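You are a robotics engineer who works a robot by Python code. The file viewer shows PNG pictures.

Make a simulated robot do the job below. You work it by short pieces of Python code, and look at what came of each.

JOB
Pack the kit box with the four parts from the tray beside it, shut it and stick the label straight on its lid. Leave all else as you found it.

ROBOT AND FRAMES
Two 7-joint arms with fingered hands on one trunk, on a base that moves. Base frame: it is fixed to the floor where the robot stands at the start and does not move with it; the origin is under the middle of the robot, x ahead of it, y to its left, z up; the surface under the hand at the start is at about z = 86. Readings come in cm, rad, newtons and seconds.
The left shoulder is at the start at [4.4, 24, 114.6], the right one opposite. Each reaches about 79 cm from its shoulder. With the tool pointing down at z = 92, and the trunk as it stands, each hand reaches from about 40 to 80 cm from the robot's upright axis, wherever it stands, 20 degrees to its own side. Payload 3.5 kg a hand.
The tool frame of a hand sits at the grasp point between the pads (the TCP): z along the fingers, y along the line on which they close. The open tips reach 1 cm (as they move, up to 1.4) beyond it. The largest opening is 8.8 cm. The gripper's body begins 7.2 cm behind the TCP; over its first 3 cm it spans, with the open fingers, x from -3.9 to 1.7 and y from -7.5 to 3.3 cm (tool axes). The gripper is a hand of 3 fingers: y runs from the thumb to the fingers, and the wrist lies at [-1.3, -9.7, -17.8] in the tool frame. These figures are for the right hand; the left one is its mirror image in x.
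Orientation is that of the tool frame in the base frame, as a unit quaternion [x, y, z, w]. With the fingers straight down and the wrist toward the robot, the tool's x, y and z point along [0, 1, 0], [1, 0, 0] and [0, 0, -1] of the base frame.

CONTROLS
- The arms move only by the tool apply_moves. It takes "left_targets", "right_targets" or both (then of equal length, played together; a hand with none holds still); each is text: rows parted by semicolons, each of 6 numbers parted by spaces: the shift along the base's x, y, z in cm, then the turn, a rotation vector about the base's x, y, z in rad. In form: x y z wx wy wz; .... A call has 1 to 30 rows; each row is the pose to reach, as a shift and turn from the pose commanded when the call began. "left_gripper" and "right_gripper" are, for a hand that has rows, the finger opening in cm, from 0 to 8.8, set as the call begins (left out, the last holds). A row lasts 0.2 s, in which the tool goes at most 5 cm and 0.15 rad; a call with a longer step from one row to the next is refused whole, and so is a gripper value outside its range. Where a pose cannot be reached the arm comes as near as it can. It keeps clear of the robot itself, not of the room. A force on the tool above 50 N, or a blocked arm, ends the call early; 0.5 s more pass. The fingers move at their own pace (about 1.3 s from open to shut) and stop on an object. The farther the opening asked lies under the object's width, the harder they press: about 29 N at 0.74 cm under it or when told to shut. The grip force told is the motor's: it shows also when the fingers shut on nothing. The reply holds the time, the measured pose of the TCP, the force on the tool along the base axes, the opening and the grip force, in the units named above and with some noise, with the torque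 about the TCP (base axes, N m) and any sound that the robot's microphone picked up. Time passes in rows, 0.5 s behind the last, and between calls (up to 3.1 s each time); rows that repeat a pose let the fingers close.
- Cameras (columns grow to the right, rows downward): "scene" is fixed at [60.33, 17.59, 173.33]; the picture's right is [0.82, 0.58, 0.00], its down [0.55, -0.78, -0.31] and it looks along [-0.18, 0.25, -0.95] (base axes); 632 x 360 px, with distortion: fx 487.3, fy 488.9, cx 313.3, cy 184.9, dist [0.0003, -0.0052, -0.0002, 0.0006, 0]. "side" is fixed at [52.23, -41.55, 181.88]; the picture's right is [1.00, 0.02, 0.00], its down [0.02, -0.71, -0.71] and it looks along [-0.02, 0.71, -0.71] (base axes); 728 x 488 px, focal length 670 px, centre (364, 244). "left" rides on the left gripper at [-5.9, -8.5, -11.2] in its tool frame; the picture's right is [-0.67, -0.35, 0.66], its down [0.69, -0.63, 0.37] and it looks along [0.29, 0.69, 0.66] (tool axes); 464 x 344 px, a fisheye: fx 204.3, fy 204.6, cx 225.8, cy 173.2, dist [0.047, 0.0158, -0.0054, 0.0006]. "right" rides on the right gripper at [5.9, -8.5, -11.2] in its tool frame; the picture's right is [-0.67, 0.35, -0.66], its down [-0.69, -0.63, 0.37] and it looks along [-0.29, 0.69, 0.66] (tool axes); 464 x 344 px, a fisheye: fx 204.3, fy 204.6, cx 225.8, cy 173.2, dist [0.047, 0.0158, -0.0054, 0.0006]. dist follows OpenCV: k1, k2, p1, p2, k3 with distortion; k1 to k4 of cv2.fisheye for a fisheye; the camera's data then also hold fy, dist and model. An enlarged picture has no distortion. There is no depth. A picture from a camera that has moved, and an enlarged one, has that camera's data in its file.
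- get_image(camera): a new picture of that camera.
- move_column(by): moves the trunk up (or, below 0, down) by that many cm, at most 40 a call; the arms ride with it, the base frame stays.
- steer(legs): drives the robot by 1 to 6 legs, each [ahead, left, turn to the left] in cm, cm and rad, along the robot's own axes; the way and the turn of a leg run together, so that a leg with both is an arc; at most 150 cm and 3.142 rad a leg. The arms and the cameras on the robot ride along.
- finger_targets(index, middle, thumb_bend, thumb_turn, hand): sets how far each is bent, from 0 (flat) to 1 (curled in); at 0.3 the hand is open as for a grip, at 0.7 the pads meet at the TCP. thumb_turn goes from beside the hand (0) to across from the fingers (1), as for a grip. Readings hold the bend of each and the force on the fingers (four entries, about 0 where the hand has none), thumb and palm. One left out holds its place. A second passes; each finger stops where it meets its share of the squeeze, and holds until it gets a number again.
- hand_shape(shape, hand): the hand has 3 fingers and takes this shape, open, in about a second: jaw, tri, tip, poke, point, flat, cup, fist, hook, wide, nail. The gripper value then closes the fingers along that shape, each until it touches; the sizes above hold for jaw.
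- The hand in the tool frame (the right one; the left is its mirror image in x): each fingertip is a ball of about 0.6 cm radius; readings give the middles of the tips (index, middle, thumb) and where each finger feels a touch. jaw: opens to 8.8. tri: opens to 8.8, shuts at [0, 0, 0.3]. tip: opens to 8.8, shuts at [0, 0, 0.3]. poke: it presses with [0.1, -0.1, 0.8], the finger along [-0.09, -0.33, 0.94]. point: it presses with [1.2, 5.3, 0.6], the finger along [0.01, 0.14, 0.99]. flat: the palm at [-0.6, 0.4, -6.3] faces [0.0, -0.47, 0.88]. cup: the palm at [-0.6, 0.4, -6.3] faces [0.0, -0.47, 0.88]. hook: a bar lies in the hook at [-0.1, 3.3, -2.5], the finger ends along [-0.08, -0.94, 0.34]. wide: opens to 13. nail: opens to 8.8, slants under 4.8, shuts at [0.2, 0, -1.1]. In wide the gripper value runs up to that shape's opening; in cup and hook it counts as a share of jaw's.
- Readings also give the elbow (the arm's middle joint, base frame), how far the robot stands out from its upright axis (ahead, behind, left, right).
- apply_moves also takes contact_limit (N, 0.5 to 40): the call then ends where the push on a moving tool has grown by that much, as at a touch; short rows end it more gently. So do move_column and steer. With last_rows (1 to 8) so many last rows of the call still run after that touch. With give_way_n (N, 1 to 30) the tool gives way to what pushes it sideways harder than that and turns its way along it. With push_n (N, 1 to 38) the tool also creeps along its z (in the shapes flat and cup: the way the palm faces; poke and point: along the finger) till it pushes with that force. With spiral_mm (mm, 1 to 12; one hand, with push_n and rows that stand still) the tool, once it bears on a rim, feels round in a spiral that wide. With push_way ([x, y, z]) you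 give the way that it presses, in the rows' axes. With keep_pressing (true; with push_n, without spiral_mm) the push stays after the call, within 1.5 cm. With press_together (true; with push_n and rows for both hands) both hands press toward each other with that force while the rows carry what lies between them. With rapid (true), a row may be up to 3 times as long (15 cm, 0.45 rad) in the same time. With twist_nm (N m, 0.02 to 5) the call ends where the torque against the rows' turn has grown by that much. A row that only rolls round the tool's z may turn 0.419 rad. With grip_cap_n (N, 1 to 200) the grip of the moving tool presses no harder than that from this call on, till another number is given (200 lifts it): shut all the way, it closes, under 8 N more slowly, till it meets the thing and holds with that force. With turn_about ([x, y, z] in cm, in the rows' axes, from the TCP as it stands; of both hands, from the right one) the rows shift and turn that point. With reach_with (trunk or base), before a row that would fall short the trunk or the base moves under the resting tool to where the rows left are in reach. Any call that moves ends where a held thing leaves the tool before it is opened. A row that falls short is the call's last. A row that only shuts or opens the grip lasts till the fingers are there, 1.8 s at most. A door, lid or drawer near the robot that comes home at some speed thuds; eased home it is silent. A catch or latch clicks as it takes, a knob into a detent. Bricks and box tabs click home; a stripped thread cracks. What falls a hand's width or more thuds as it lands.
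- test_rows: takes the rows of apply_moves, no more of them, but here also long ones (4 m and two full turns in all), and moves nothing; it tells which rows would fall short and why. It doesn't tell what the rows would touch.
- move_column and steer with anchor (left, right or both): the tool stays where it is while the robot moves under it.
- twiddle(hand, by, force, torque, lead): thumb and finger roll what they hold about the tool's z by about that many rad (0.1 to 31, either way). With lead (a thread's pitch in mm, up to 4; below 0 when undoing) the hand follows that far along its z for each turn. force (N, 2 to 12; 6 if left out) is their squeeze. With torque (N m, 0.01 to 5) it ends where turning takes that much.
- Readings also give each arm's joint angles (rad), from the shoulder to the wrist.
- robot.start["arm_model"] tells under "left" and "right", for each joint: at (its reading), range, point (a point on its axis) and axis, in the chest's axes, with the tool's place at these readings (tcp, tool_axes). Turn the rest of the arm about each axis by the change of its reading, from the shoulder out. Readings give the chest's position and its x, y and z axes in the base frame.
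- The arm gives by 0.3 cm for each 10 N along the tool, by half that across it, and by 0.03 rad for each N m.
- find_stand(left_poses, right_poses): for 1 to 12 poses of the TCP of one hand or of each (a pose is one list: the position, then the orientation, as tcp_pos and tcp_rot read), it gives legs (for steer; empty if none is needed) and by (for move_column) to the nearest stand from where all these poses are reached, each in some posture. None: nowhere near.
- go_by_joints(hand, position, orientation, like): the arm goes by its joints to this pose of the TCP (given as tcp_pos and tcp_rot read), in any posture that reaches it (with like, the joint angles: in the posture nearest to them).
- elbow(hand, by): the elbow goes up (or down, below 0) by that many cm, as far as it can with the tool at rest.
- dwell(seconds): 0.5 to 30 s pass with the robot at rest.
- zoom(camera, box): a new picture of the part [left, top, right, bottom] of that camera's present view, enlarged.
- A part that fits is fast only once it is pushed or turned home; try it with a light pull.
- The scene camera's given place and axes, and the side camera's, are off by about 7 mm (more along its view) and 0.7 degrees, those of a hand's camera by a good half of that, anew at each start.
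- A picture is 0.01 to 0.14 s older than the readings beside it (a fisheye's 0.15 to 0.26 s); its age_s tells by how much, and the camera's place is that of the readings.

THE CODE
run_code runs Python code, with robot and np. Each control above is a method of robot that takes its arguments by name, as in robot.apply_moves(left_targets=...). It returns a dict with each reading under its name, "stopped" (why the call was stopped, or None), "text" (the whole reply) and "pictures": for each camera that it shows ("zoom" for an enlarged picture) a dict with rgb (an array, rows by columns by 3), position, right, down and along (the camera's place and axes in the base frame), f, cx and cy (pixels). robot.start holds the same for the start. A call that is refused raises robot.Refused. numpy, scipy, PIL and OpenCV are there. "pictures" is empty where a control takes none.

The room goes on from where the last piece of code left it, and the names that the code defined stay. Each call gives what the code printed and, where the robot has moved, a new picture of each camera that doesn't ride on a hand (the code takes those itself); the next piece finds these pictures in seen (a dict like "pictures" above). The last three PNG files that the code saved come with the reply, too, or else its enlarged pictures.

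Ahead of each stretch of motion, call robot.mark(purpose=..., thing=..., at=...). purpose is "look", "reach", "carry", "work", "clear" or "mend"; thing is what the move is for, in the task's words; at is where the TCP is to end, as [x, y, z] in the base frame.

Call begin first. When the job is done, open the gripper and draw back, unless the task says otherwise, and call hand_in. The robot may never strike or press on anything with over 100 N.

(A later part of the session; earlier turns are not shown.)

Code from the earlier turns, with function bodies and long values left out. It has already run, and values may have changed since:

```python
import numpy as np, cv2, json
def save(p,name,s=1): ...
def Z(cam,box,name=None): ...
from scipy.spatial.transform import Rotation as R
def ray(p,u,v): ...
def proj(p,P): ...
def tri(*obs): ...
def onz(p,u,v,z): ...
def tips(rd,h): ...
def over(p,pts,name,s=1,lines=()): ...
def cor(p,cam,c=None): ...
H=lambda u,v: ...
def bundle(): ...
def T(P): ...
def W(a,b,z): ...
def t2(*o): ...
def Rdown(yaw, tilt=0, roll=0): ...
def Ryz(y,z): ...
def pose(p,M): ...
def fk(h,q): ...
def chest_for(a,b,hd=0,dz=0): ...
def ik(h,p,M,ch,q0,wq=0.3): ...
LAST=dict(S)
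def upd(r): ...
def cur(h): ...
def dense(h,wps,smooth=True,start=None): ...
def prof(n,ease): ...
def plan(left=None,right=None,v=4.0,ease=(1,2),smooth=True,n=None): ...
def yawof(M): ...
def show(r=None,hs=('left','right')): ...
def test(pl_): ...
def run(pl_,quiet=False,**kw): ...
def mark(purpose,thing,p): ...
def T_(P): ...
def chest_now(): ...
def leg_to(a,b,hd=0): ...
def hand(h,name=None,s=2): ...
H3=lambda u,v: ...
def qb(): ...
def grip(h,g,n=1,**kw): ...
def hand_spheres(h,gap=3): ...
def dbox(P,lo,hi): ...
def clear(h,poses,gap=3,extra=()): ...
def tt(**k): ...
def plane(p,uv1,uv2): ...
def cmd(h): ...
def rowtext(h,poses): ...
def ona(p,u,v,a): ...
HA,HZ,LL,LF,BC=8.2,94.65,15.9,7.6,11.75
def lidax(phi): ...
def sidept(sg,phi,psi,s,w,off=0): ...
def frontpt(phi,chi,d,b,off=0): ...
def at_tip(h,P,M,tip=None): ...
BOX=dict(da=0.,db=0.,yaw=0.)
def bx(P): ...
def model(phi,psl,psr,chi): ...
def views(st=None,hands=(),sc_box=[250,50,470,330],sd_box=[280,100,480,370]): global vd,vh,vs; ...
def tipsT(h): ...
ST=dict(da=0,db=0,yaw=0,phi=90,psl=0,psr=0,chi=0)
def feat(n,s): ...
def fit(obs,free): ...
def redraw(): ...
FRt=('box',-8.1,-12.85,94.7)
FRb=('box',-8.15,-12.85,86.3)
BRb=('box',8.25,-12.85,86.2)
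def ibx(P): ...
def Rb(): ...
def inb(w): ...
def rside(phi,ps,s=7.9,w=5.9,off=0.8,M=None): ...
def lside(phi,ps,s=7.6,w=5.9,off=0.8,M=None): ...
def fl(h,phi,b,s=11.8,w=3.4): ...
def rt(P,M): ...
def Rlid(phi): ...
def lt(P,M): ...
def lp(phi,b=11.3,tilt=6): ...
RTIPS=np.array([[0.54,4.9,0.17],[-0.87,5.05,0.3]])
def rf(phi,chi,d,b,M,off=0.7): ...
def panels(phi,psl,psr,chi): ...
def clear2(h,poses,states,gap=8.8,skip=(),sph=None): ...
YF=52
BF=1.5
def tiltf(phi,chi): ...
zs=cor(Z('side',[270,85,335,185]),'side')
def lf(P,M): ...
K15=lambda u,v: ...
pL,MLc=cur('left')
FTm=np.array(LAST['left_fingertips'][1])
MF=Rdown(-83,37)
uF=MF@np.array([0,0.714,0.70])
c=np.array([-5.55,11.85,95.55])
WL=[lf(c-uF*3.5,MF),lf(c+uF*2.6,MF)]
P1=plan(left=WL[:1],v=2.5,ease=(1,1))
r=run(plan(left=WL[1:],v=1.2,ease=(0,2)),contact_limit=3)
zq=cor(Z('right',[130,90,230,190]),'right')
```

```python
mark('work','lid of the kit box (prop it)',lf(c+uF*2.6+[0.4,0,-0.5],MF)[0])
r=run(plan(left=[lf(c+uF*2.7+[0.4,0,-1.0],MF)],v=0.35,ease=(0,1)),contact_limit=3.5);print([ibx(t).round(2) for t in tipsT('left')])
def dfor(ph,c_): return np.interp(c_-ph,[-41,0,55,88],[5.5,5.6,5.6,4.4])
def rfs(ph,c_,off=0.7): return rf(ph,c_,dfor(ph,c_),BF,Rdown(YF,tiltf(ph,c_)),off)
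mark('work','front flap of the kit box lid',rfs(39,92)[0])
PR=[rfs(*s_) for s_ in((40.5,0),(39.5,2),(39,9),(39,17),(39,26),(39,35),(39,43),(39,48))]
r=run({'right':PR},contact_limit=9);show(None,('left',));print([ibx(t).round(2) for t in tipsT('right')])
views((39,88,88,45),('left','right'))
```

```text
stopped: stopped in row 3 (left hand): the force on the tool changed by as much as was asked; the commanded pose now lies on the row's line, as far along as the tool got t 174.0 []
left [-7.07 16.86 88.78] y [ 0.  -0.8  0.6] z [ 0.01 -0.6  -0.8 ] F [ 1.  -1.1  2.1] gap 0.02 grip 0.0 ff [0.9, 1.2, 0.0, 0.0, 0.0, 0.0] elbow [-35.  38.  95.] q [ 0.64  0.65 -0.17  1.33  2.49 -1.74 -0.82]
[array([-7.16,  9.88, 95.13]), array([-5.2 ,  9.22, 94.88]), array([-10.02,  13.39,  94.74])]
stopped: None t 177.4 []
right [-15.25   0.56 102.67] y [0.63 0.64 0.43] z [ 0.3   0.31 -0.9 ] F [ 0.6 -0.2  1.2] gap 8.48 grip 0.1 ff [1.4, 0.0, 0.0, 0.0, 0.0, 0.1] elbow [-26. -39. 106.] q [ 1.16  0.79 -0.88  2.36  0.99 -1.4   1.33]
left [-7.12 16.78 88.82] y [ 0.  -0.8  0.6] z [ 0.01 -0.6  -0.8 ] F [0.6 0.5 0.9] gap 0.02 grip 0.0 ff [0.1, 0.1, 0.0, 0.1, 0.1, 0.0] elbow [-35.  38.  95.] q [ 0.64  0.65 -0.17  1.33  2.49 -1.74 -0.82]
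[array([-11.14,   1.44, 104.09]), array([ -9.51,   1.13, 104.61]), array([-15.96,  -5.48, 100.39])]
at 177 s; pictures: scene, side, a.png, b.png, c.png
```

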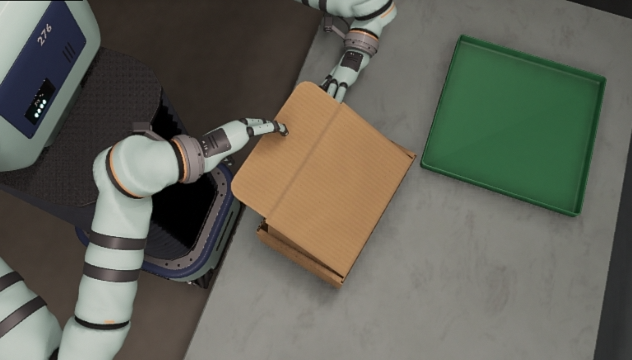

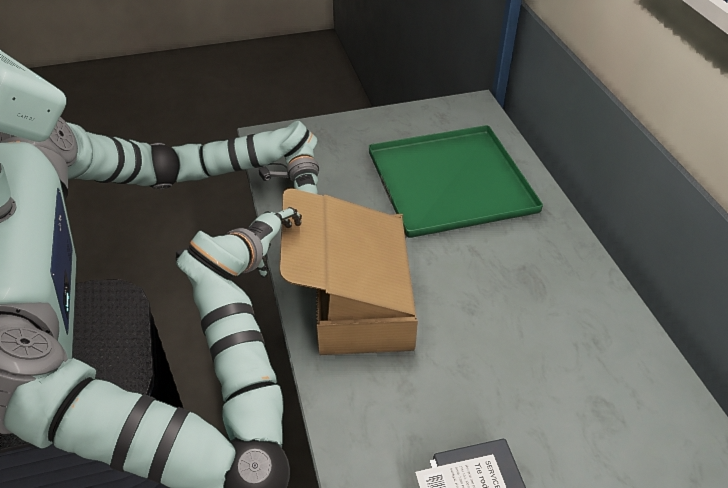

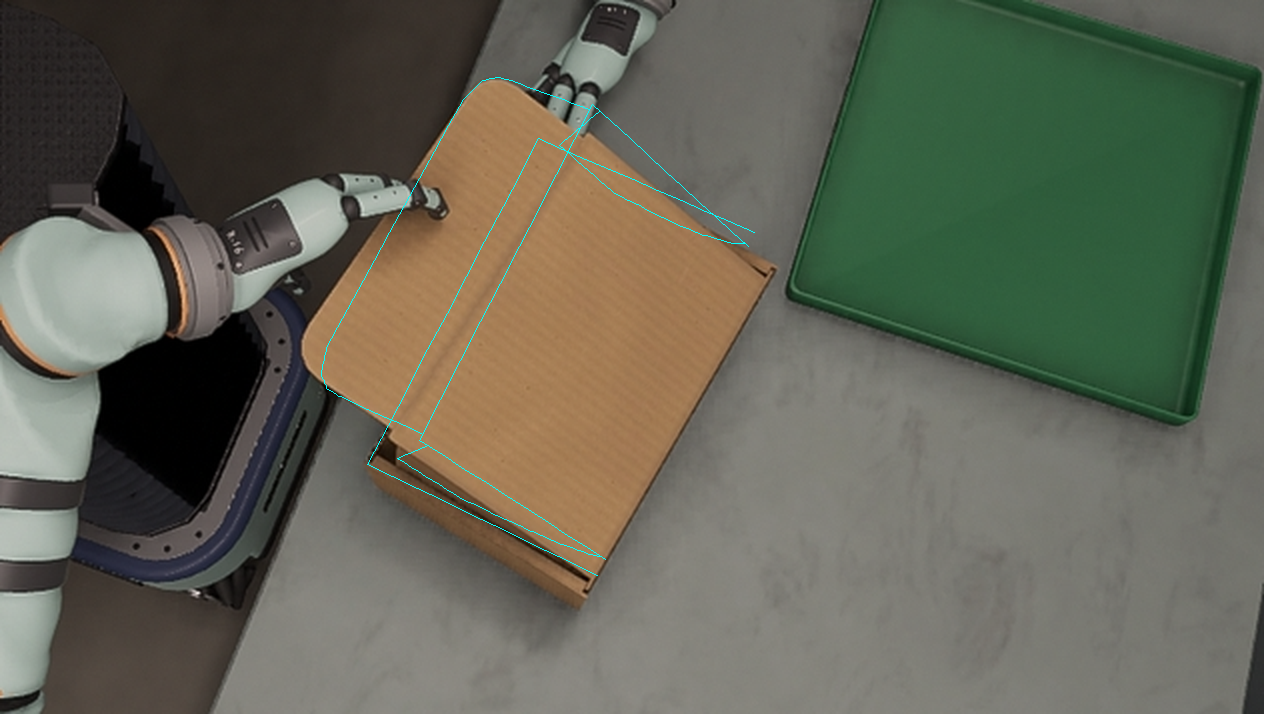

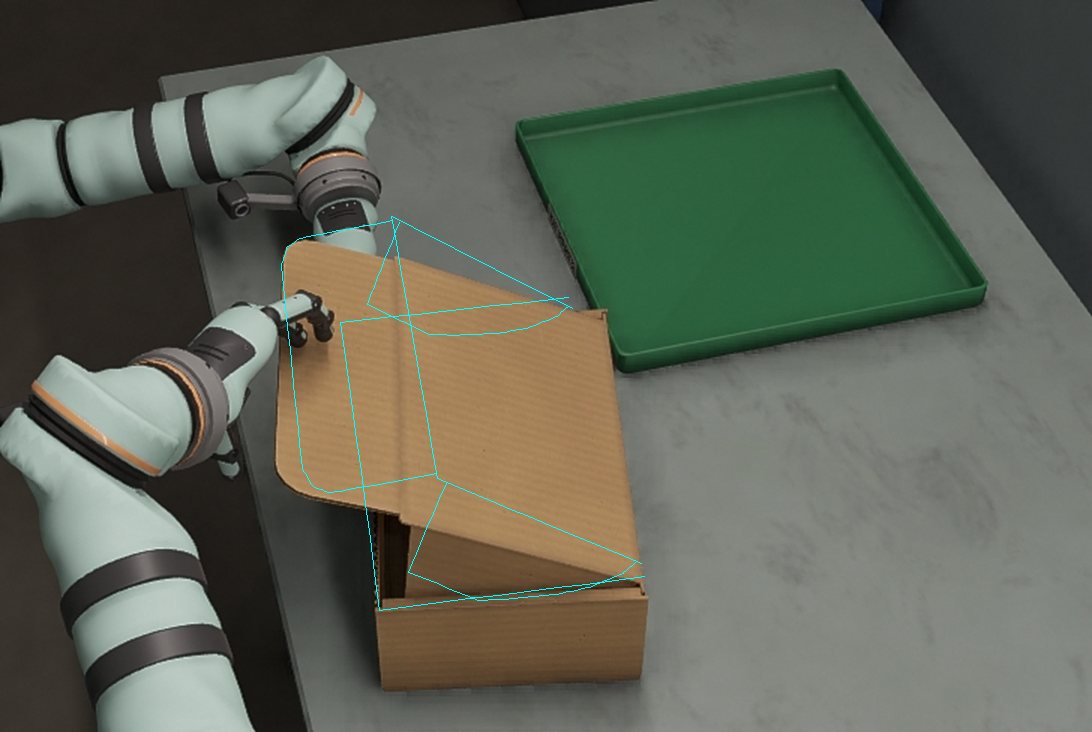

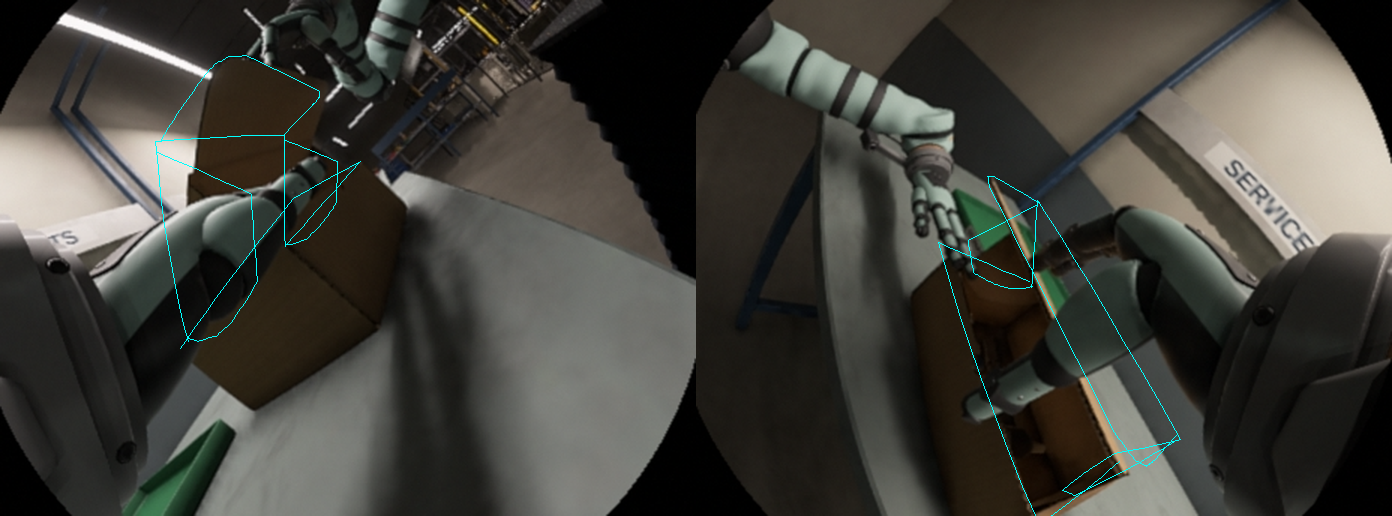

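```python
ST.update(phi=25,chi=5,psl=88,psr=88)
BLt=('box',8.15,12.85,94.7);BRt=('box',8.15,-12.85,94.7)
fit([(vs,2,(776,268),BLt),(vs,2,(367,465),FRt),(vs,2,(581,608),BRb),(vs,2,(587,132),('L',15.9,0)),(vs,2,(388,436),('R',15.9,0)),(vs,2,(304,359),('F',7.1,-10.6)),
(vd,1.5,(376,609),FRt),(vd,1.5,(384,690),FRb),(vd,1.5,(641,678),BRb),(vd,1.5,(400,518),('R',15.9,0)),(vd,1.5,(606,310),BLt),(vd,1.5,(288,247),('F',7.1,10.6))],['da','db','yaw','phi','chi'])
redraw()
print([ibx(t).round(2) for t in tipsT('left')],[ibx(t).round(2) for t in tipsT('right')])
zq=cor(Z('right',[130,100,230,200]),'right');over(zq,list(tips(LAST,'left')),'b.png',2,model(ST['phi'],88,88,ST['chi']))
```

```text
{'da': -1.06, 'db': 0.21, 'yaw': -11.86, 'phi': 24.33, 'psl': 88.0, 'psr': 88.0, 'chi': 5.6} res [-0.1, -1.8, -0.2, -1.7, -0.9, 0.2, 0.9, 0.3, 1.2, 1.2, -1.4, -1.9, 0.7, -0.2, -0.4, 0.3, -0.7, 0.2, 1.3, 3.4, -1.5, -0.9, 2.4, 0.3]
[array([-9.2 ,  9.67, 95.48]), array([-7.12,  9.16, 95.45]), array([-12.37,  12.85,  94.78])] [array([-12.32,   0.96, 104.09]), array([-10.66,   0.81, 104.61]), array([-16.45,  -6.38, 100.39])]
at 177 s; pictures: a.png, c.png, b.png
```

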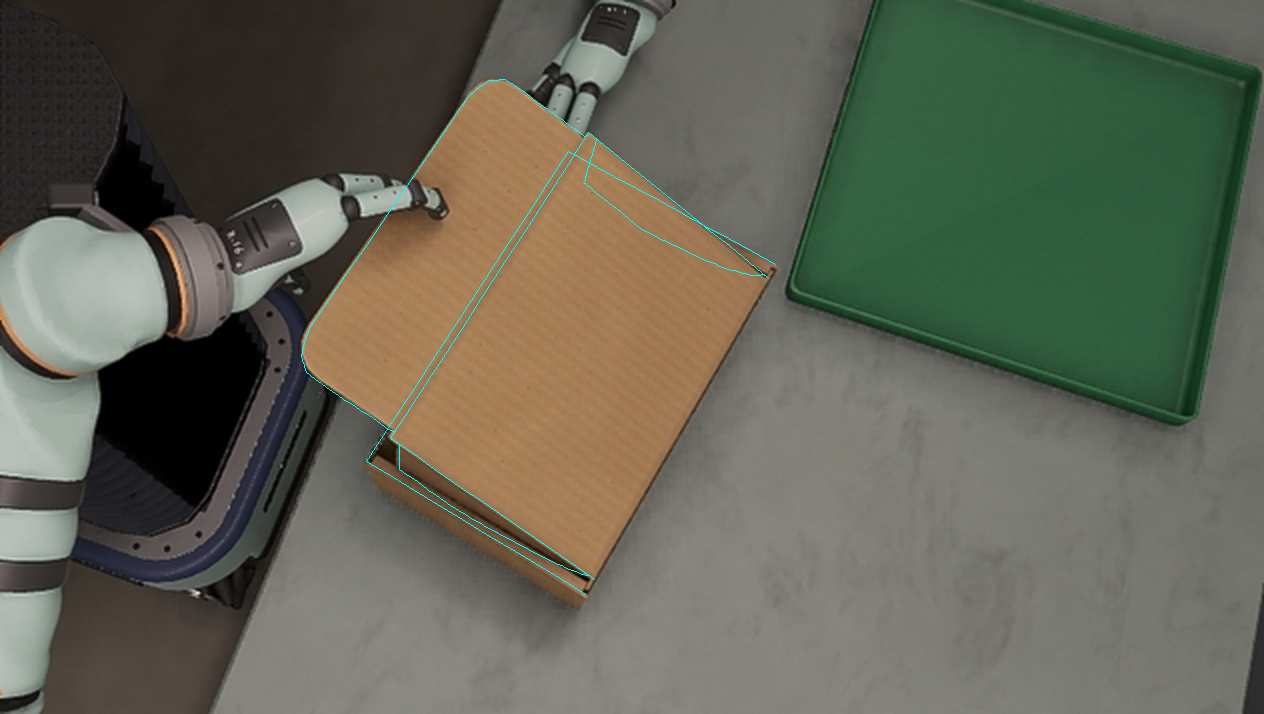

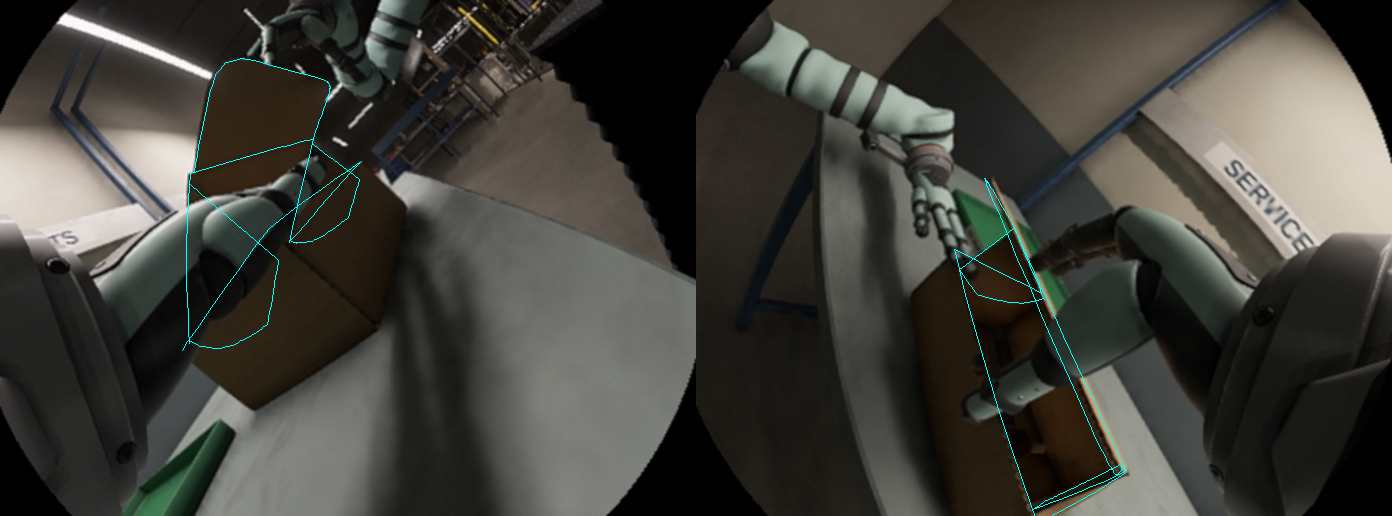

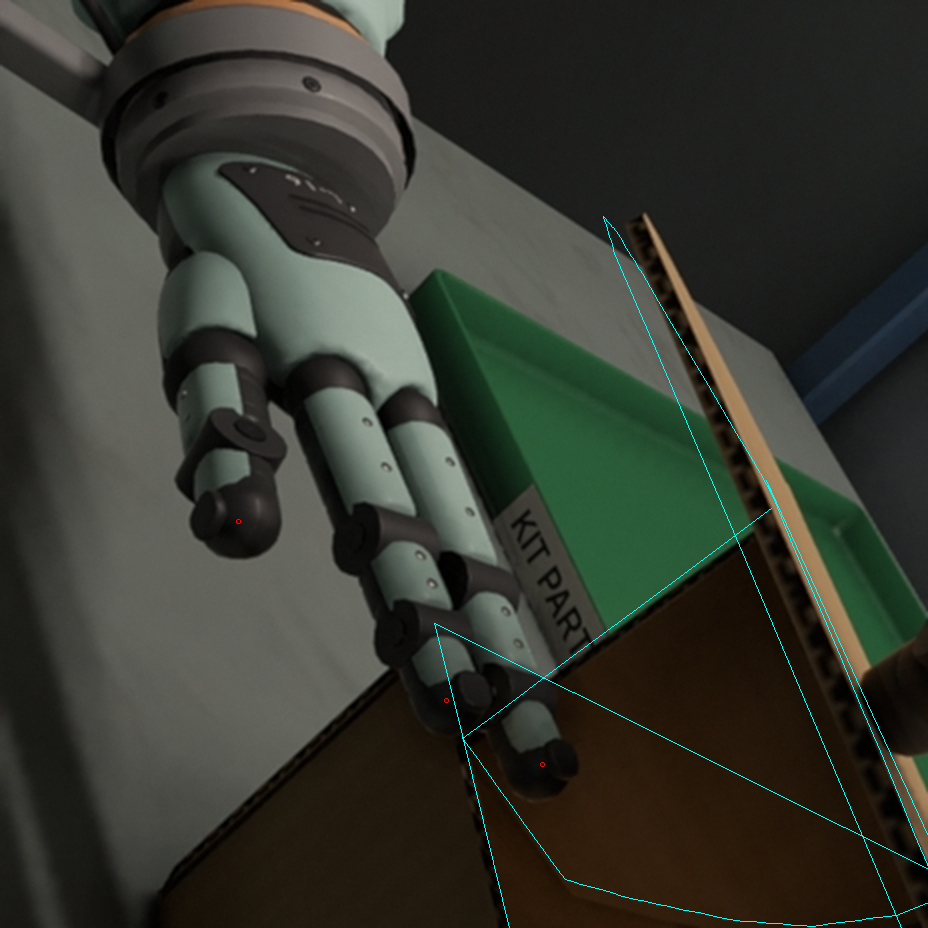

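```python
def Mflap(ph,c_,lim=(-12,28)):
    M=Rdown(YF,tiltf(ph,c_));eo=frontpt(ph,c_,0,0,1)-frontpt(ph,c_,0,0)
    dt=RTIPS[0]-RTIPS[1]
    ths=np.linspace(-60,60,241);v=[abs((M@R.from_euler('y',t,degrees=True).as_matrix()@dt)@eo) for t in ths]
    th=np.clip(ths[int(np.argmin(v))],*lim)
    return M@R.from_euler('y',th,degrees=True).as_matrix(),th
def rfs(ph,c_,b=5,d=5.5,off=0.7): return rf(ph,c_,d,b,Mflap(ph,c_)[0],off)
for s_ in((35,0),(35,20),(36,40),(38,60),(40,80),(38,100),(30,108),(24,108)):
    M,th=Mflap(*s_);print(s_,th,M[:,2].round(2))
def lful(ph,s=15.7,n=0.85,depth=2.7):
    es,en=lidax(ph);P=np.array([HA,11.35,HZ])+s*es+n*en
    return lf(P+uF*depth,MF)
PRr=plan(right=[rfs(30,0,b=3,off=1.0),rfs(35,0,off=0.75)],n=7)['right']
PLl=plan(left=[lf((-7.3,9,96.5),MF),lful(21,s=15.85)],n=7)['left']
PF=[rfs(*s_) for s_ in((35,10),(35,20),(35,30),(36,40),(37,50),(38,60),(39,70),(40,80))]+[rfs(*s_,b=1,d=d) for s_,d in(((40,85),6),((38,100),5.8),((31,108),5.4),((24,108),4.8))]
clear2('right',PF,[(35,88,88,10),(35,88,88,20),(35,88,88,30),(36,88,88,40),(37,88,88,50),(38,88,88,60),(39,88,88,70),(40,88,88,80),(40,88,88,85),(38,88,88,100),(31,88,88,108),(24,88,88,108)],skip=(0,1))
test({'right':PRr+PF});test({'left':PLl+[lful(28),lful(35)]})
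```

```text
(35, 0) 28.0 [-0.26  0.43 -0.86]
(35, 20) 11.0 [ 0.04  0.36 -0.93]
(36, 40) -6.5 [ 0.34  0.25 -0.91]
(38, 60) -12.0 [ 0.46  0.25 -0.85]
(40, 80) -12.0 [ 0.51  0.32 -0.8 ]
(38, 100) -12.0 [ 0.56  0.38 -0.74]
(30, 108) -12.0 [ 0.58  0.4  -0.71]
(24, 108) -12.0 [ 0.59  0.41 -0.7 ]
{'front': (1.8, 0, 5), 'lid': (2.5, 11, 4), 'L': (9.6, 7, 3), 'R': (8.3, 11, 9), 'box': (3.6, 10, 2), 'table': (2.4, 11, 2)}
{'right': 19} every row is in reach
right fingertips at the last pose, as now bent (base frame): [[41.3, 40.0, 95.5], [42.6, 39.6, 96.4], [37.9, 34.1, 89.4]]
{'left': 9} every row is in reach
left fingertips at the last pose, as now bent (base frame): [[42.8, 48.4, 103.1], [44.8, 47.9, 103.0], [39.6, 51.6, 102.3]]
at 177 s; pictures: scene, side
```

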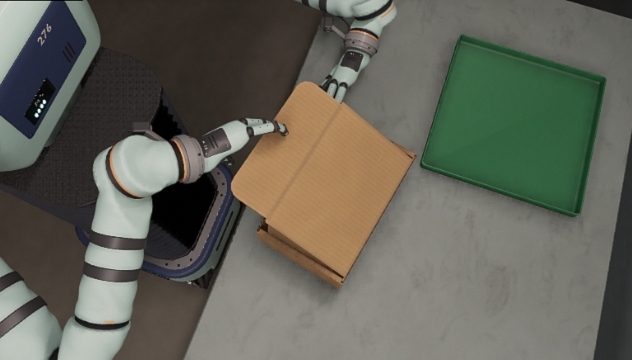

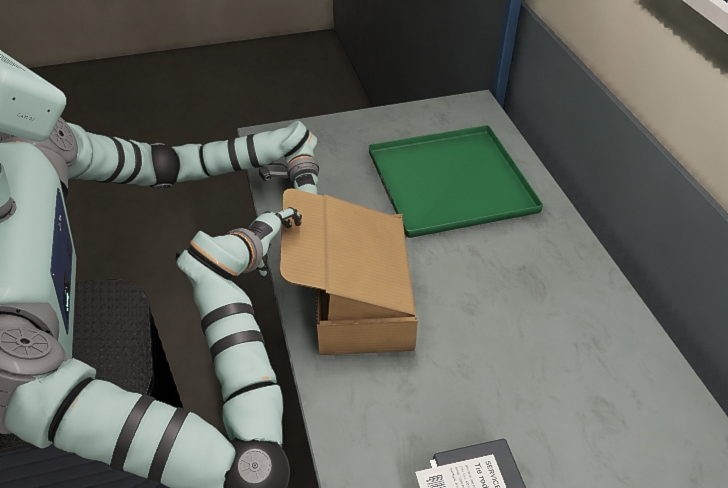

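```python
import inspect
print(ST, BOX)
views(None, ('left','right'))
```

```text
{'da': np.float64(-1.0648167870812326), 'db': np.float64(0.20791398264384964), 'yaw': np.float64(-11.855631234478466), 'phi': np.float64(24.326814687190872), 'psl': 88, 'psr': 88, 'chi': np.float64(5.595968286337198)} {'da': np.float64(-1.0648167870812326), 'db': np.float64(0.20791398264384964), 'yaw': np.float64(-11.855631234478466)}
at 177 s; pictures: a.png, b.png, c.png
```

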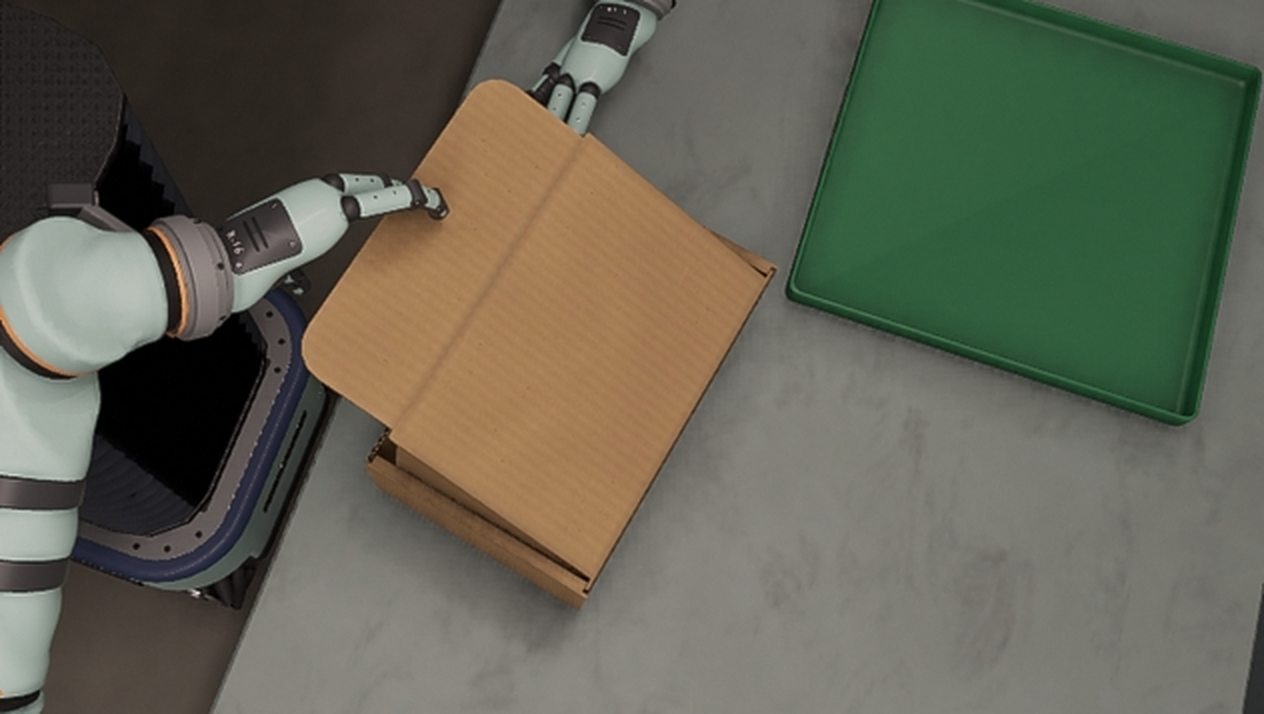

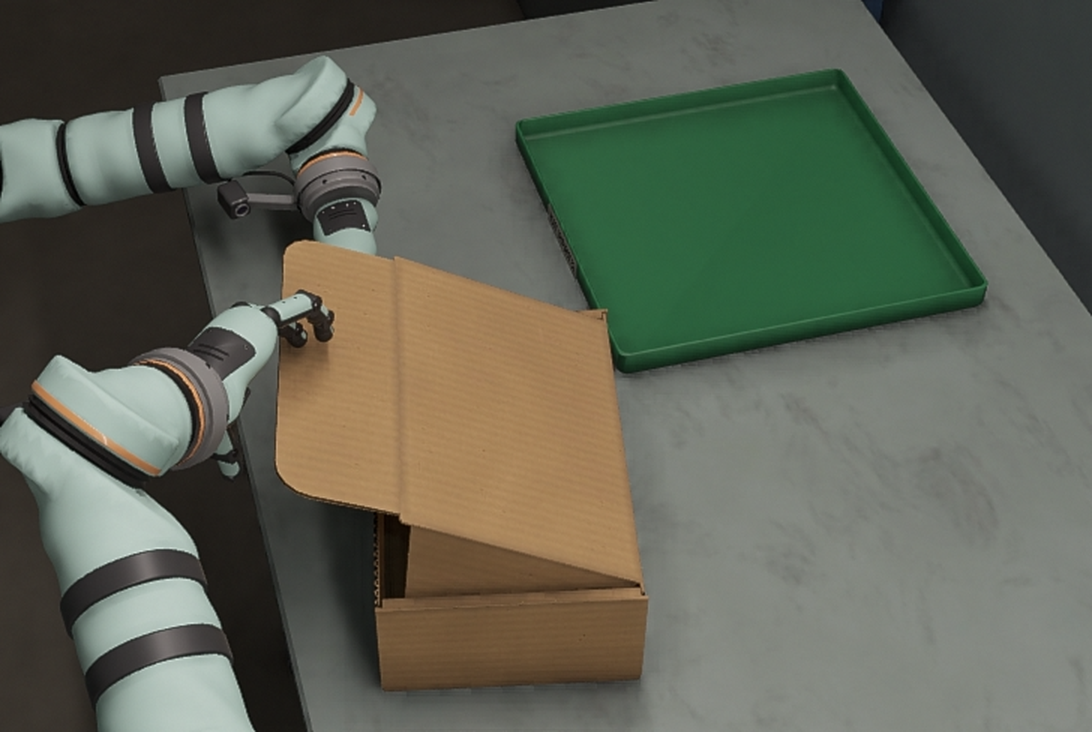

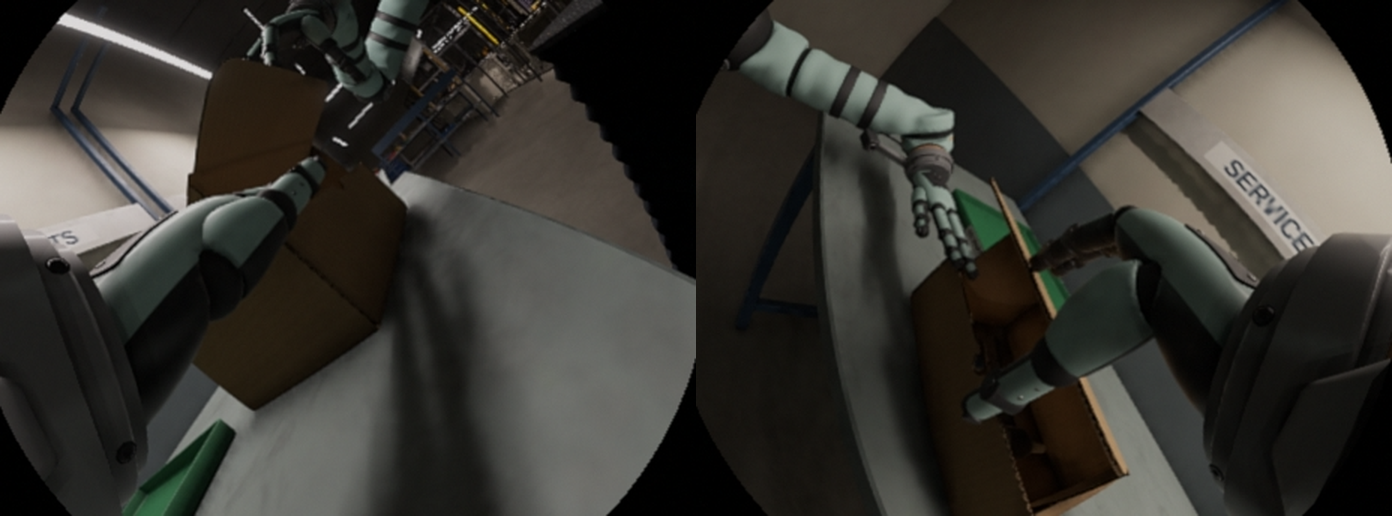

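```python
for (p,M) in PRr: print('R',ibx(p+M@RTIPS[0]).round(2),ibx(p+M@RTIPS[1]).round(2))
for (p,M) in PLl: print('L',ibx(p+M@FTm).round(2))
print(np.array([ibx(q) for q in tipsT('left')]).round(2) if tipsT('left') is not None else None)
print(frontpt(35,0,5.5,5), frontpt(35,5,5.5,5))
show(None)
```

```text
R [-11.89   1.51 104.61] [-10.6    0.92 104.49]
R [-11.66   1.67 104.77] [-10.38   1.1  104.51]
R [-11.35   1.99 105.16] [-10.1    1.44 104.76]
R [-10.95   2.48 105.74] [ -9.74   1.95 105.21]
R [-10.48   3.15 106.46] [ -9.32   2.65 105.8 ]
R [ -9.78   4.46 107.38] [ -8.65   3.97 106.67]
R [ -9.38   5.24 107.88] [ -8.26   4.76 107.15]
L [-7.24  9.24 95.23]
L [-7.29  9.14 95.71]
L [-7.3   9.03 96.33]
L [-7.1   8.92 97.23]
L [-6.83  8.81 98.21]
L [-6.66  8.73 98.86]
L [-6.58  8.69 99.19]
[[ -9.2    9.67  95.48]
 [ -7.12   9.16  95.45]
 [-12.37  12.85  94.78]]
[ -9.32985375   5.         106.92453574] [ -9.58765723   5.         106.51986534]
left [-7.12 16.78 88.82] y [ 0.  -0.8  0.6] z [ 0.01 -0.6  -0.8 ] F [0.6 0.5 0.9] gap 0.02 grip 0.0 ff [0.1, 0.1, 0.0, 0.1, 0.1, 0.0] elbow [-35.  38.  95.] q [ 0.64  0.65 -0.17  1.33  2.49 -1.74 -0.82]
right [-15.25   0.56 102.67] y [0.63 0.64 0.43] z [ 0.3   0.31 -0.9 ] F [ 0.6 -0.2  1.2] gap 8.48 grip 0.1 ff [1.4, 0.0, 0.0, 0.0, 0.0, 0.1] elbow [-26. -39. 106.] q [ 1.16  0.79 -0.88  2.36  0.99 -1.4   1.33]
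at 177 s; pictures: none, as the robot has not moved
```

```python
mark('work','front flap of the kit box lid',PRr[-1][0])
r=run({'right':PRr,'left':PLl})
print(np.array([ibx(q) for q in tipsT('left')]).round(2)); print(np.array([ibx(q) for q in tipsT('right')]).round(2))
views((35,88,88,3),('left','right'))
```

```text
stopped: None t 179.3 []
right [-12.43   3.71 106.83] y [0.74 0.64 0.21] z [-0.17  0.48 -0.86] F [ 0.3  0.8 -0.9] gap 8.68 grip 0.1 ff [0.1, 0.0, 0.0, 0.1, 0.1, 0.0] elbow [-23. -38. 110.] q [ 1.31  0.76 -0.8   1.98  1.58 -1.16  1.16]
left [-6.21 16.05 92.99] y [-0.06 -0.79  0.6 ] z [-0.05 -0.6  -0.8 ] F [ 0.5  0.2 -0.6] gap 0.02 grip 0.0 ff [0.0, 0.0, 0.0, 0.0, 0.0, 0.1] elbow [-32.  38.  97.] q [ 0.76  0.68 -0.22  1.28  2.6  -1.83 -0.74]
[[ -8.61   9.18  99.68]
 [ -6.59   8.49  99.64]
 [-11.49  12.64  98.97]]
[[ -9.52   5.12 107.74]
 [ -8.2    4.65 107.22]
 [-14.94  -2.81 105.73]]
at 179 s; pictures: scene, side, a.png, b.png, c.png
```

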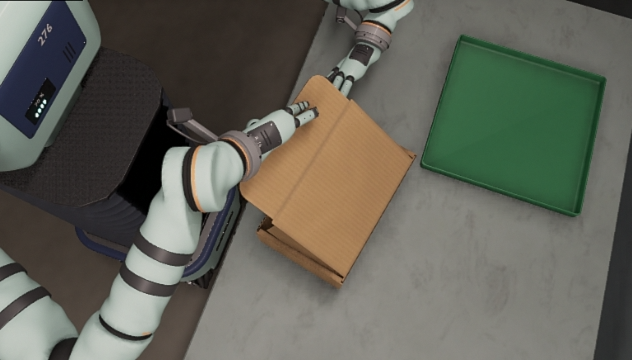

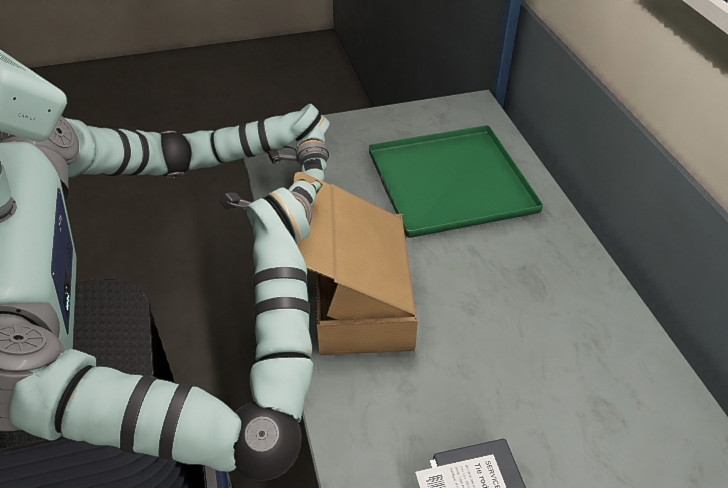

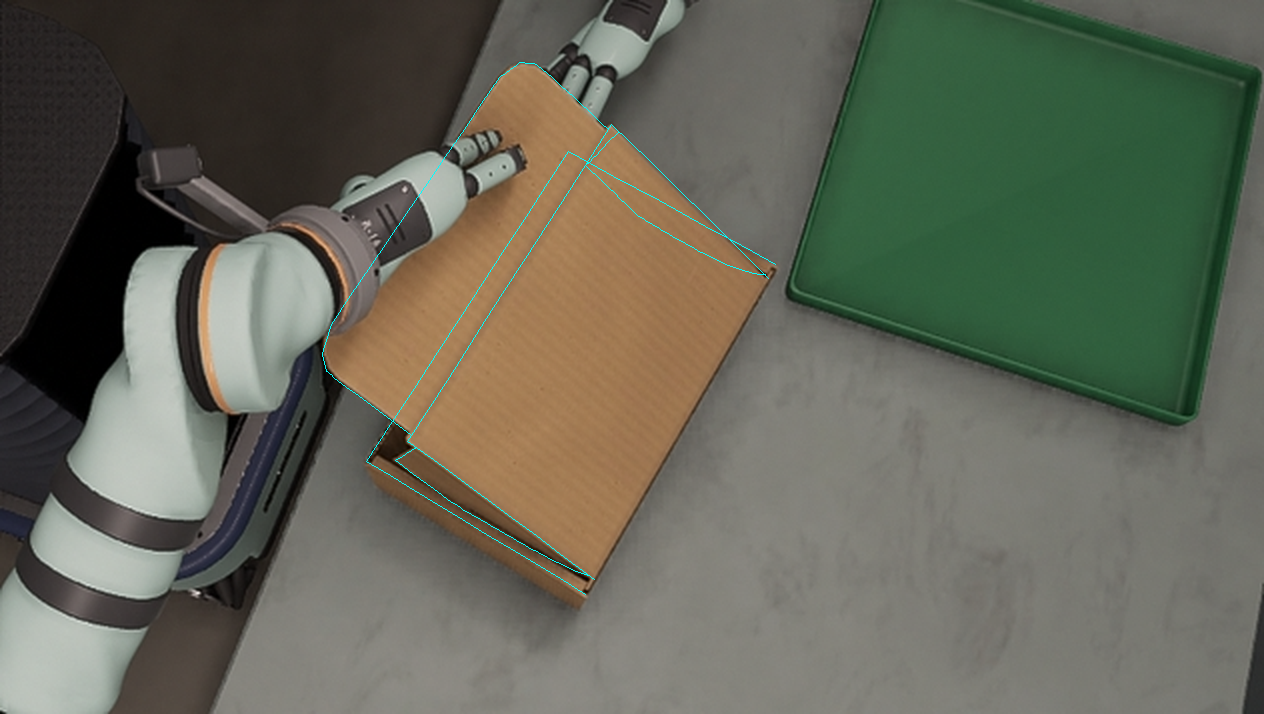

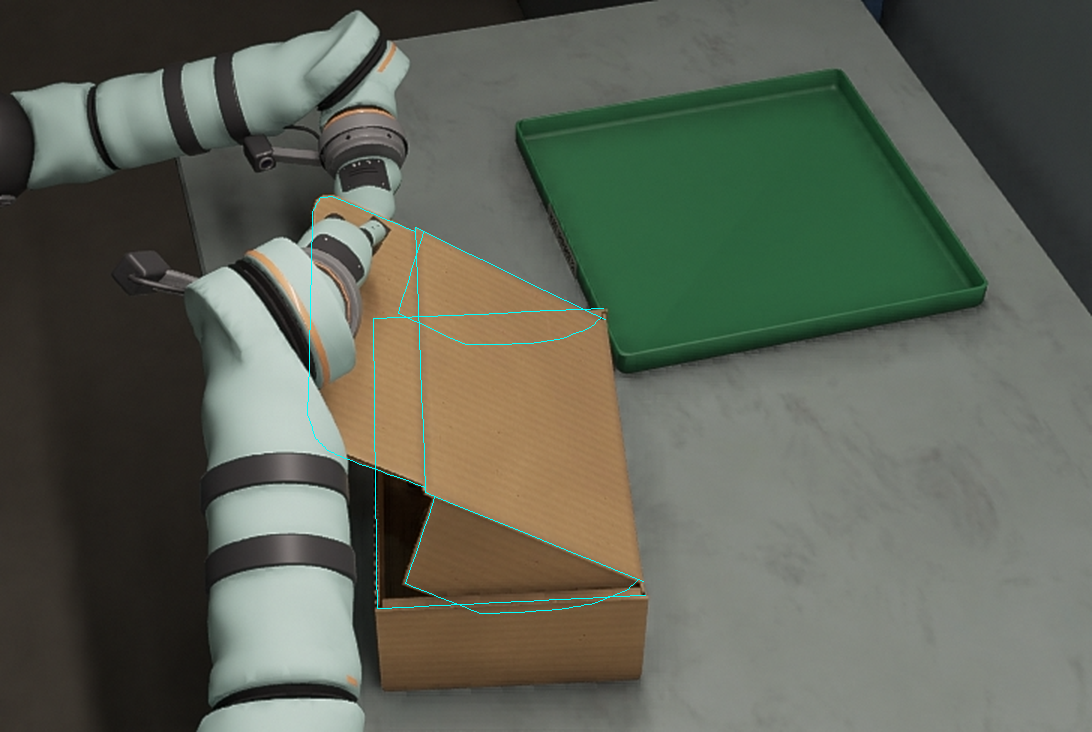

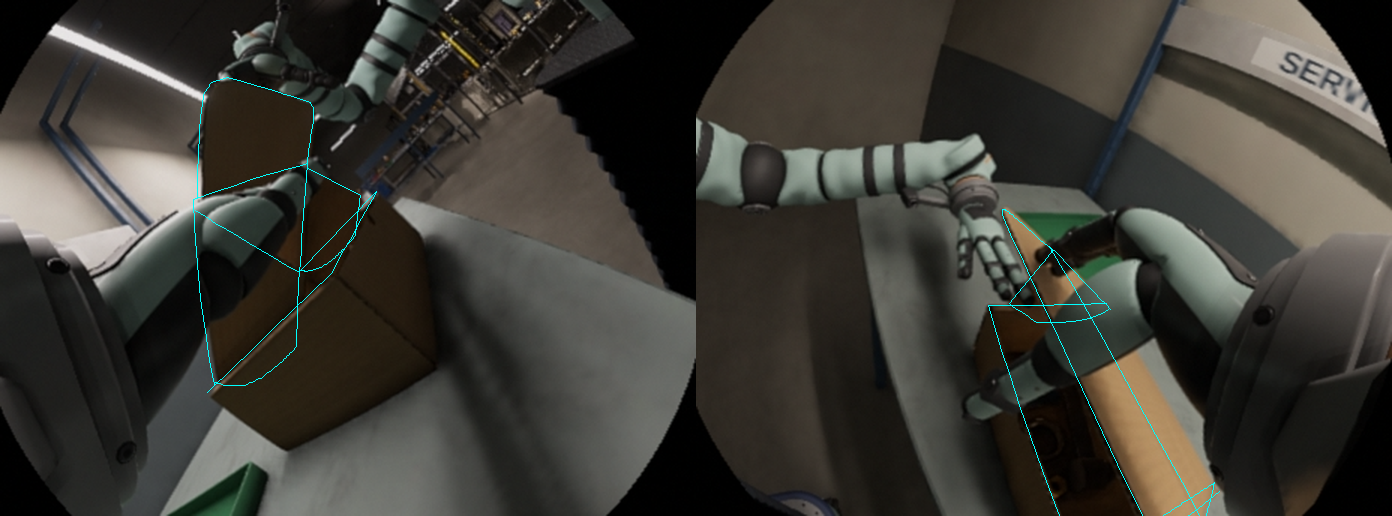

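```python
print(HA,HZ,LL,YF,RTIPS,uF)
print(PF if len(str(PF))<600 else len(PF))
ST.update(phi=35,chi=3)
p=Z('right',[180,110,280,210],'d.png') if False else None
print(LAST['left_finger bends'] if 'left_finger bends' in LAST else [k for k in LAST if k.startswith('left')])
vr=cor(Z('right',[165,120,265,215]),'right'); over(vr,[],'a.png',2,model(35,88,88,3))
vl=cor(Z('left',[110,70,260,200]),'left'); over(vl,[],'b.png',2,model(35,88,88,3))
```

```text
8.2 94.65 15.9 52 [[ 0.54  4.9   0.17]
 [-0.87  5.05  0.3 ]] [ 0.120833   -0.98410581 -0.12934893]
12
['left_tcp_pos', 'left_tcp_rot', 'left_force', 'left_wrist_torque', 'left_finger_gap', 'left_grasp_force', 'left_shape', 'left_bend', 'left_finger forces', 'left_fingertips', 'left_joint angles', 'left_elbow', "left joints allow a turn about the tool's z of", 'left_mean force', 'left_touch', 'left_still pressing with']
at 179 s; pictures: a.png, b.png
```

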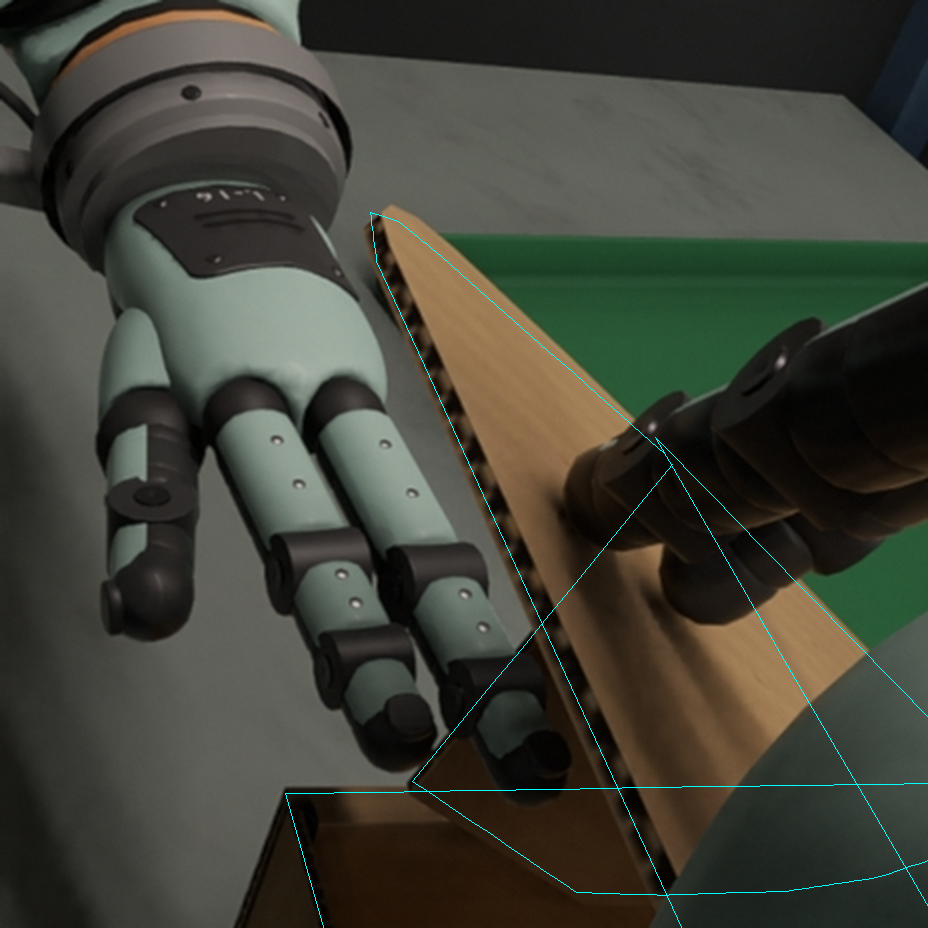

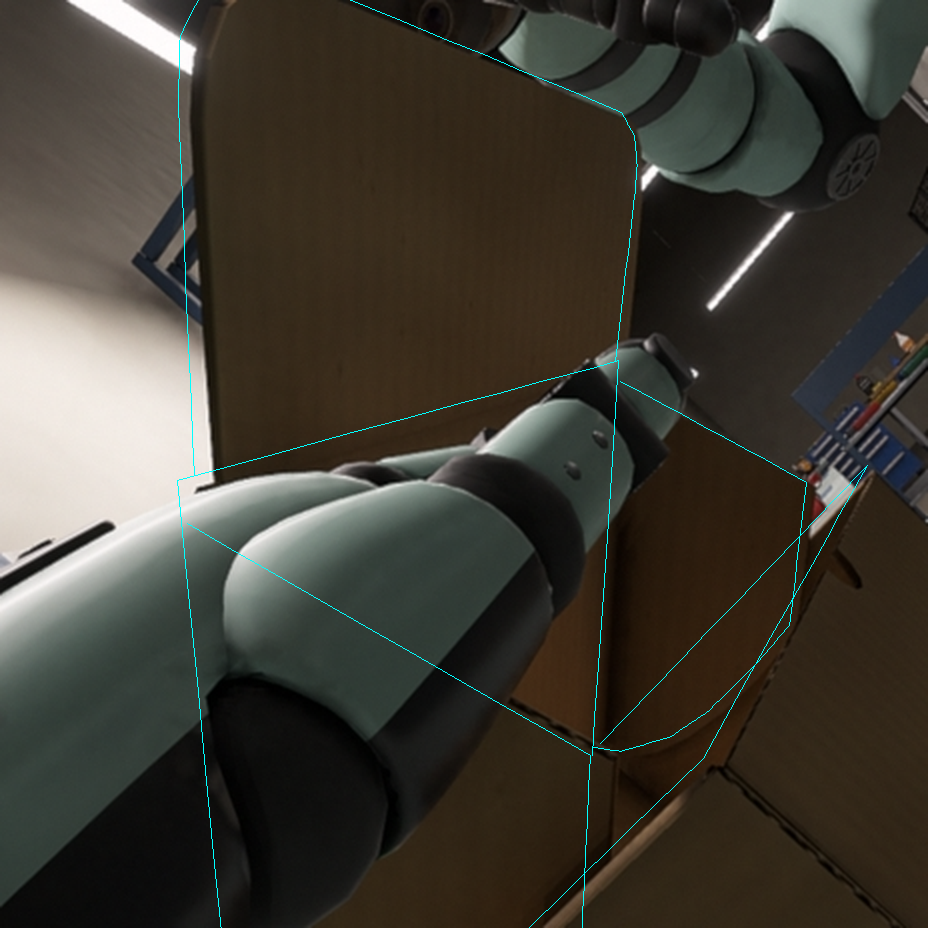

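```python
pl=plan(left=[lful(28),lful(35)],v=1.6)
print(len(pl['left']));test(pl)
mark('reach','crease of the front flap',pl['left'][-1][0])
r=run(pl)
r=upd(robot.finger_targets(index=0.55,hand='left'));show(r)
print(np.array([ibx(q) for q in tipsT('left')]).round(2)); print(np.array([ibx(q) for q in tipsT('right')]).round(2)); print(LAST['left_bend'],LAST['left_touch'])
vr=cor(Z('right',[165,100,265,195]),'right'); over(vr,[],'a.png',2,model(35,88,88,3))
vl=cor(Z('left',[90,70,260,220]),'left'); over(vl,[],'b.png',2,model(35,88,88,3))
vs=cor(Z('scene',[280,40,420,140]),'scene');over(vs,[],'c.png',2,model(35,88,88,3))
```

```text
4
{'left': 4} every row is in reach
left fingertips at the last pose, as now bent (base frame): [[42.7, 48.4, 103.0], [44.8, 47.9, 103.0], [39.6, 51.7, 102.3]]
stopped: None t 180.6 []
left [-4.48 15.69 96.39] y [-0.06 -0.79  0.6 ] z [-0.05 -0.6  -0.8 ] F [-0.  -0.1 -0.5] gap 0.02 grip 0.1 ff [0.1, 0.1, 0.0, 0.0, 0.0, 0.1] elbow [-30.  38.  99.] q [ 0.86  0.7  -0.23  1.24  2.63 -1.85 -0.69]
stopped: None t 181.9 []
left [-4.48 15.69 96.38] y [-0.06 -0.79  0.6 ] z [-0.05 -0.6  -0.8 ] F [-0.5  0.5  0.4] gap 4.18 grip 0.1 ff [0.0, 0.0, 0.0, 0.0, 0.1, 0.0] elbow [-30.  38.  99.] q [ 0.86  0.7  -0.23  1.24  2.63 -1.85 -0.69]
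right [-12.42   3.68 106.82] y [0.74 0.63 0.21] z [-0.16  0.48 -0.86] F [ 0.2 -0.1  0.8] gap 8.79 grip 0.1 ff [0.3, 0.4, 0.0, 0.1, 0.0, 0.0] elbow [-24. -38. 110.] q [ 1.31  0.76 -0.8   1.99  1.58 -1.16  1.16]
[[ -6.69  11.98  97.49]
 [ -4.82   8.47 102.7 ]
 [ -9.72  12.64 102.36]]
[[ -9.39   5.29 108.01]
 [ -8.19   4.62 107.24]
 [-14.91  -2.83 105.68]]
[0.5, 0.01, 0.33, 0.07] [[-0.85, 5.67, -2.9], [0.95, 5.91, -2.68], None]
at 182 s; pictures: scene, side, a.png, b.png, c.png
```

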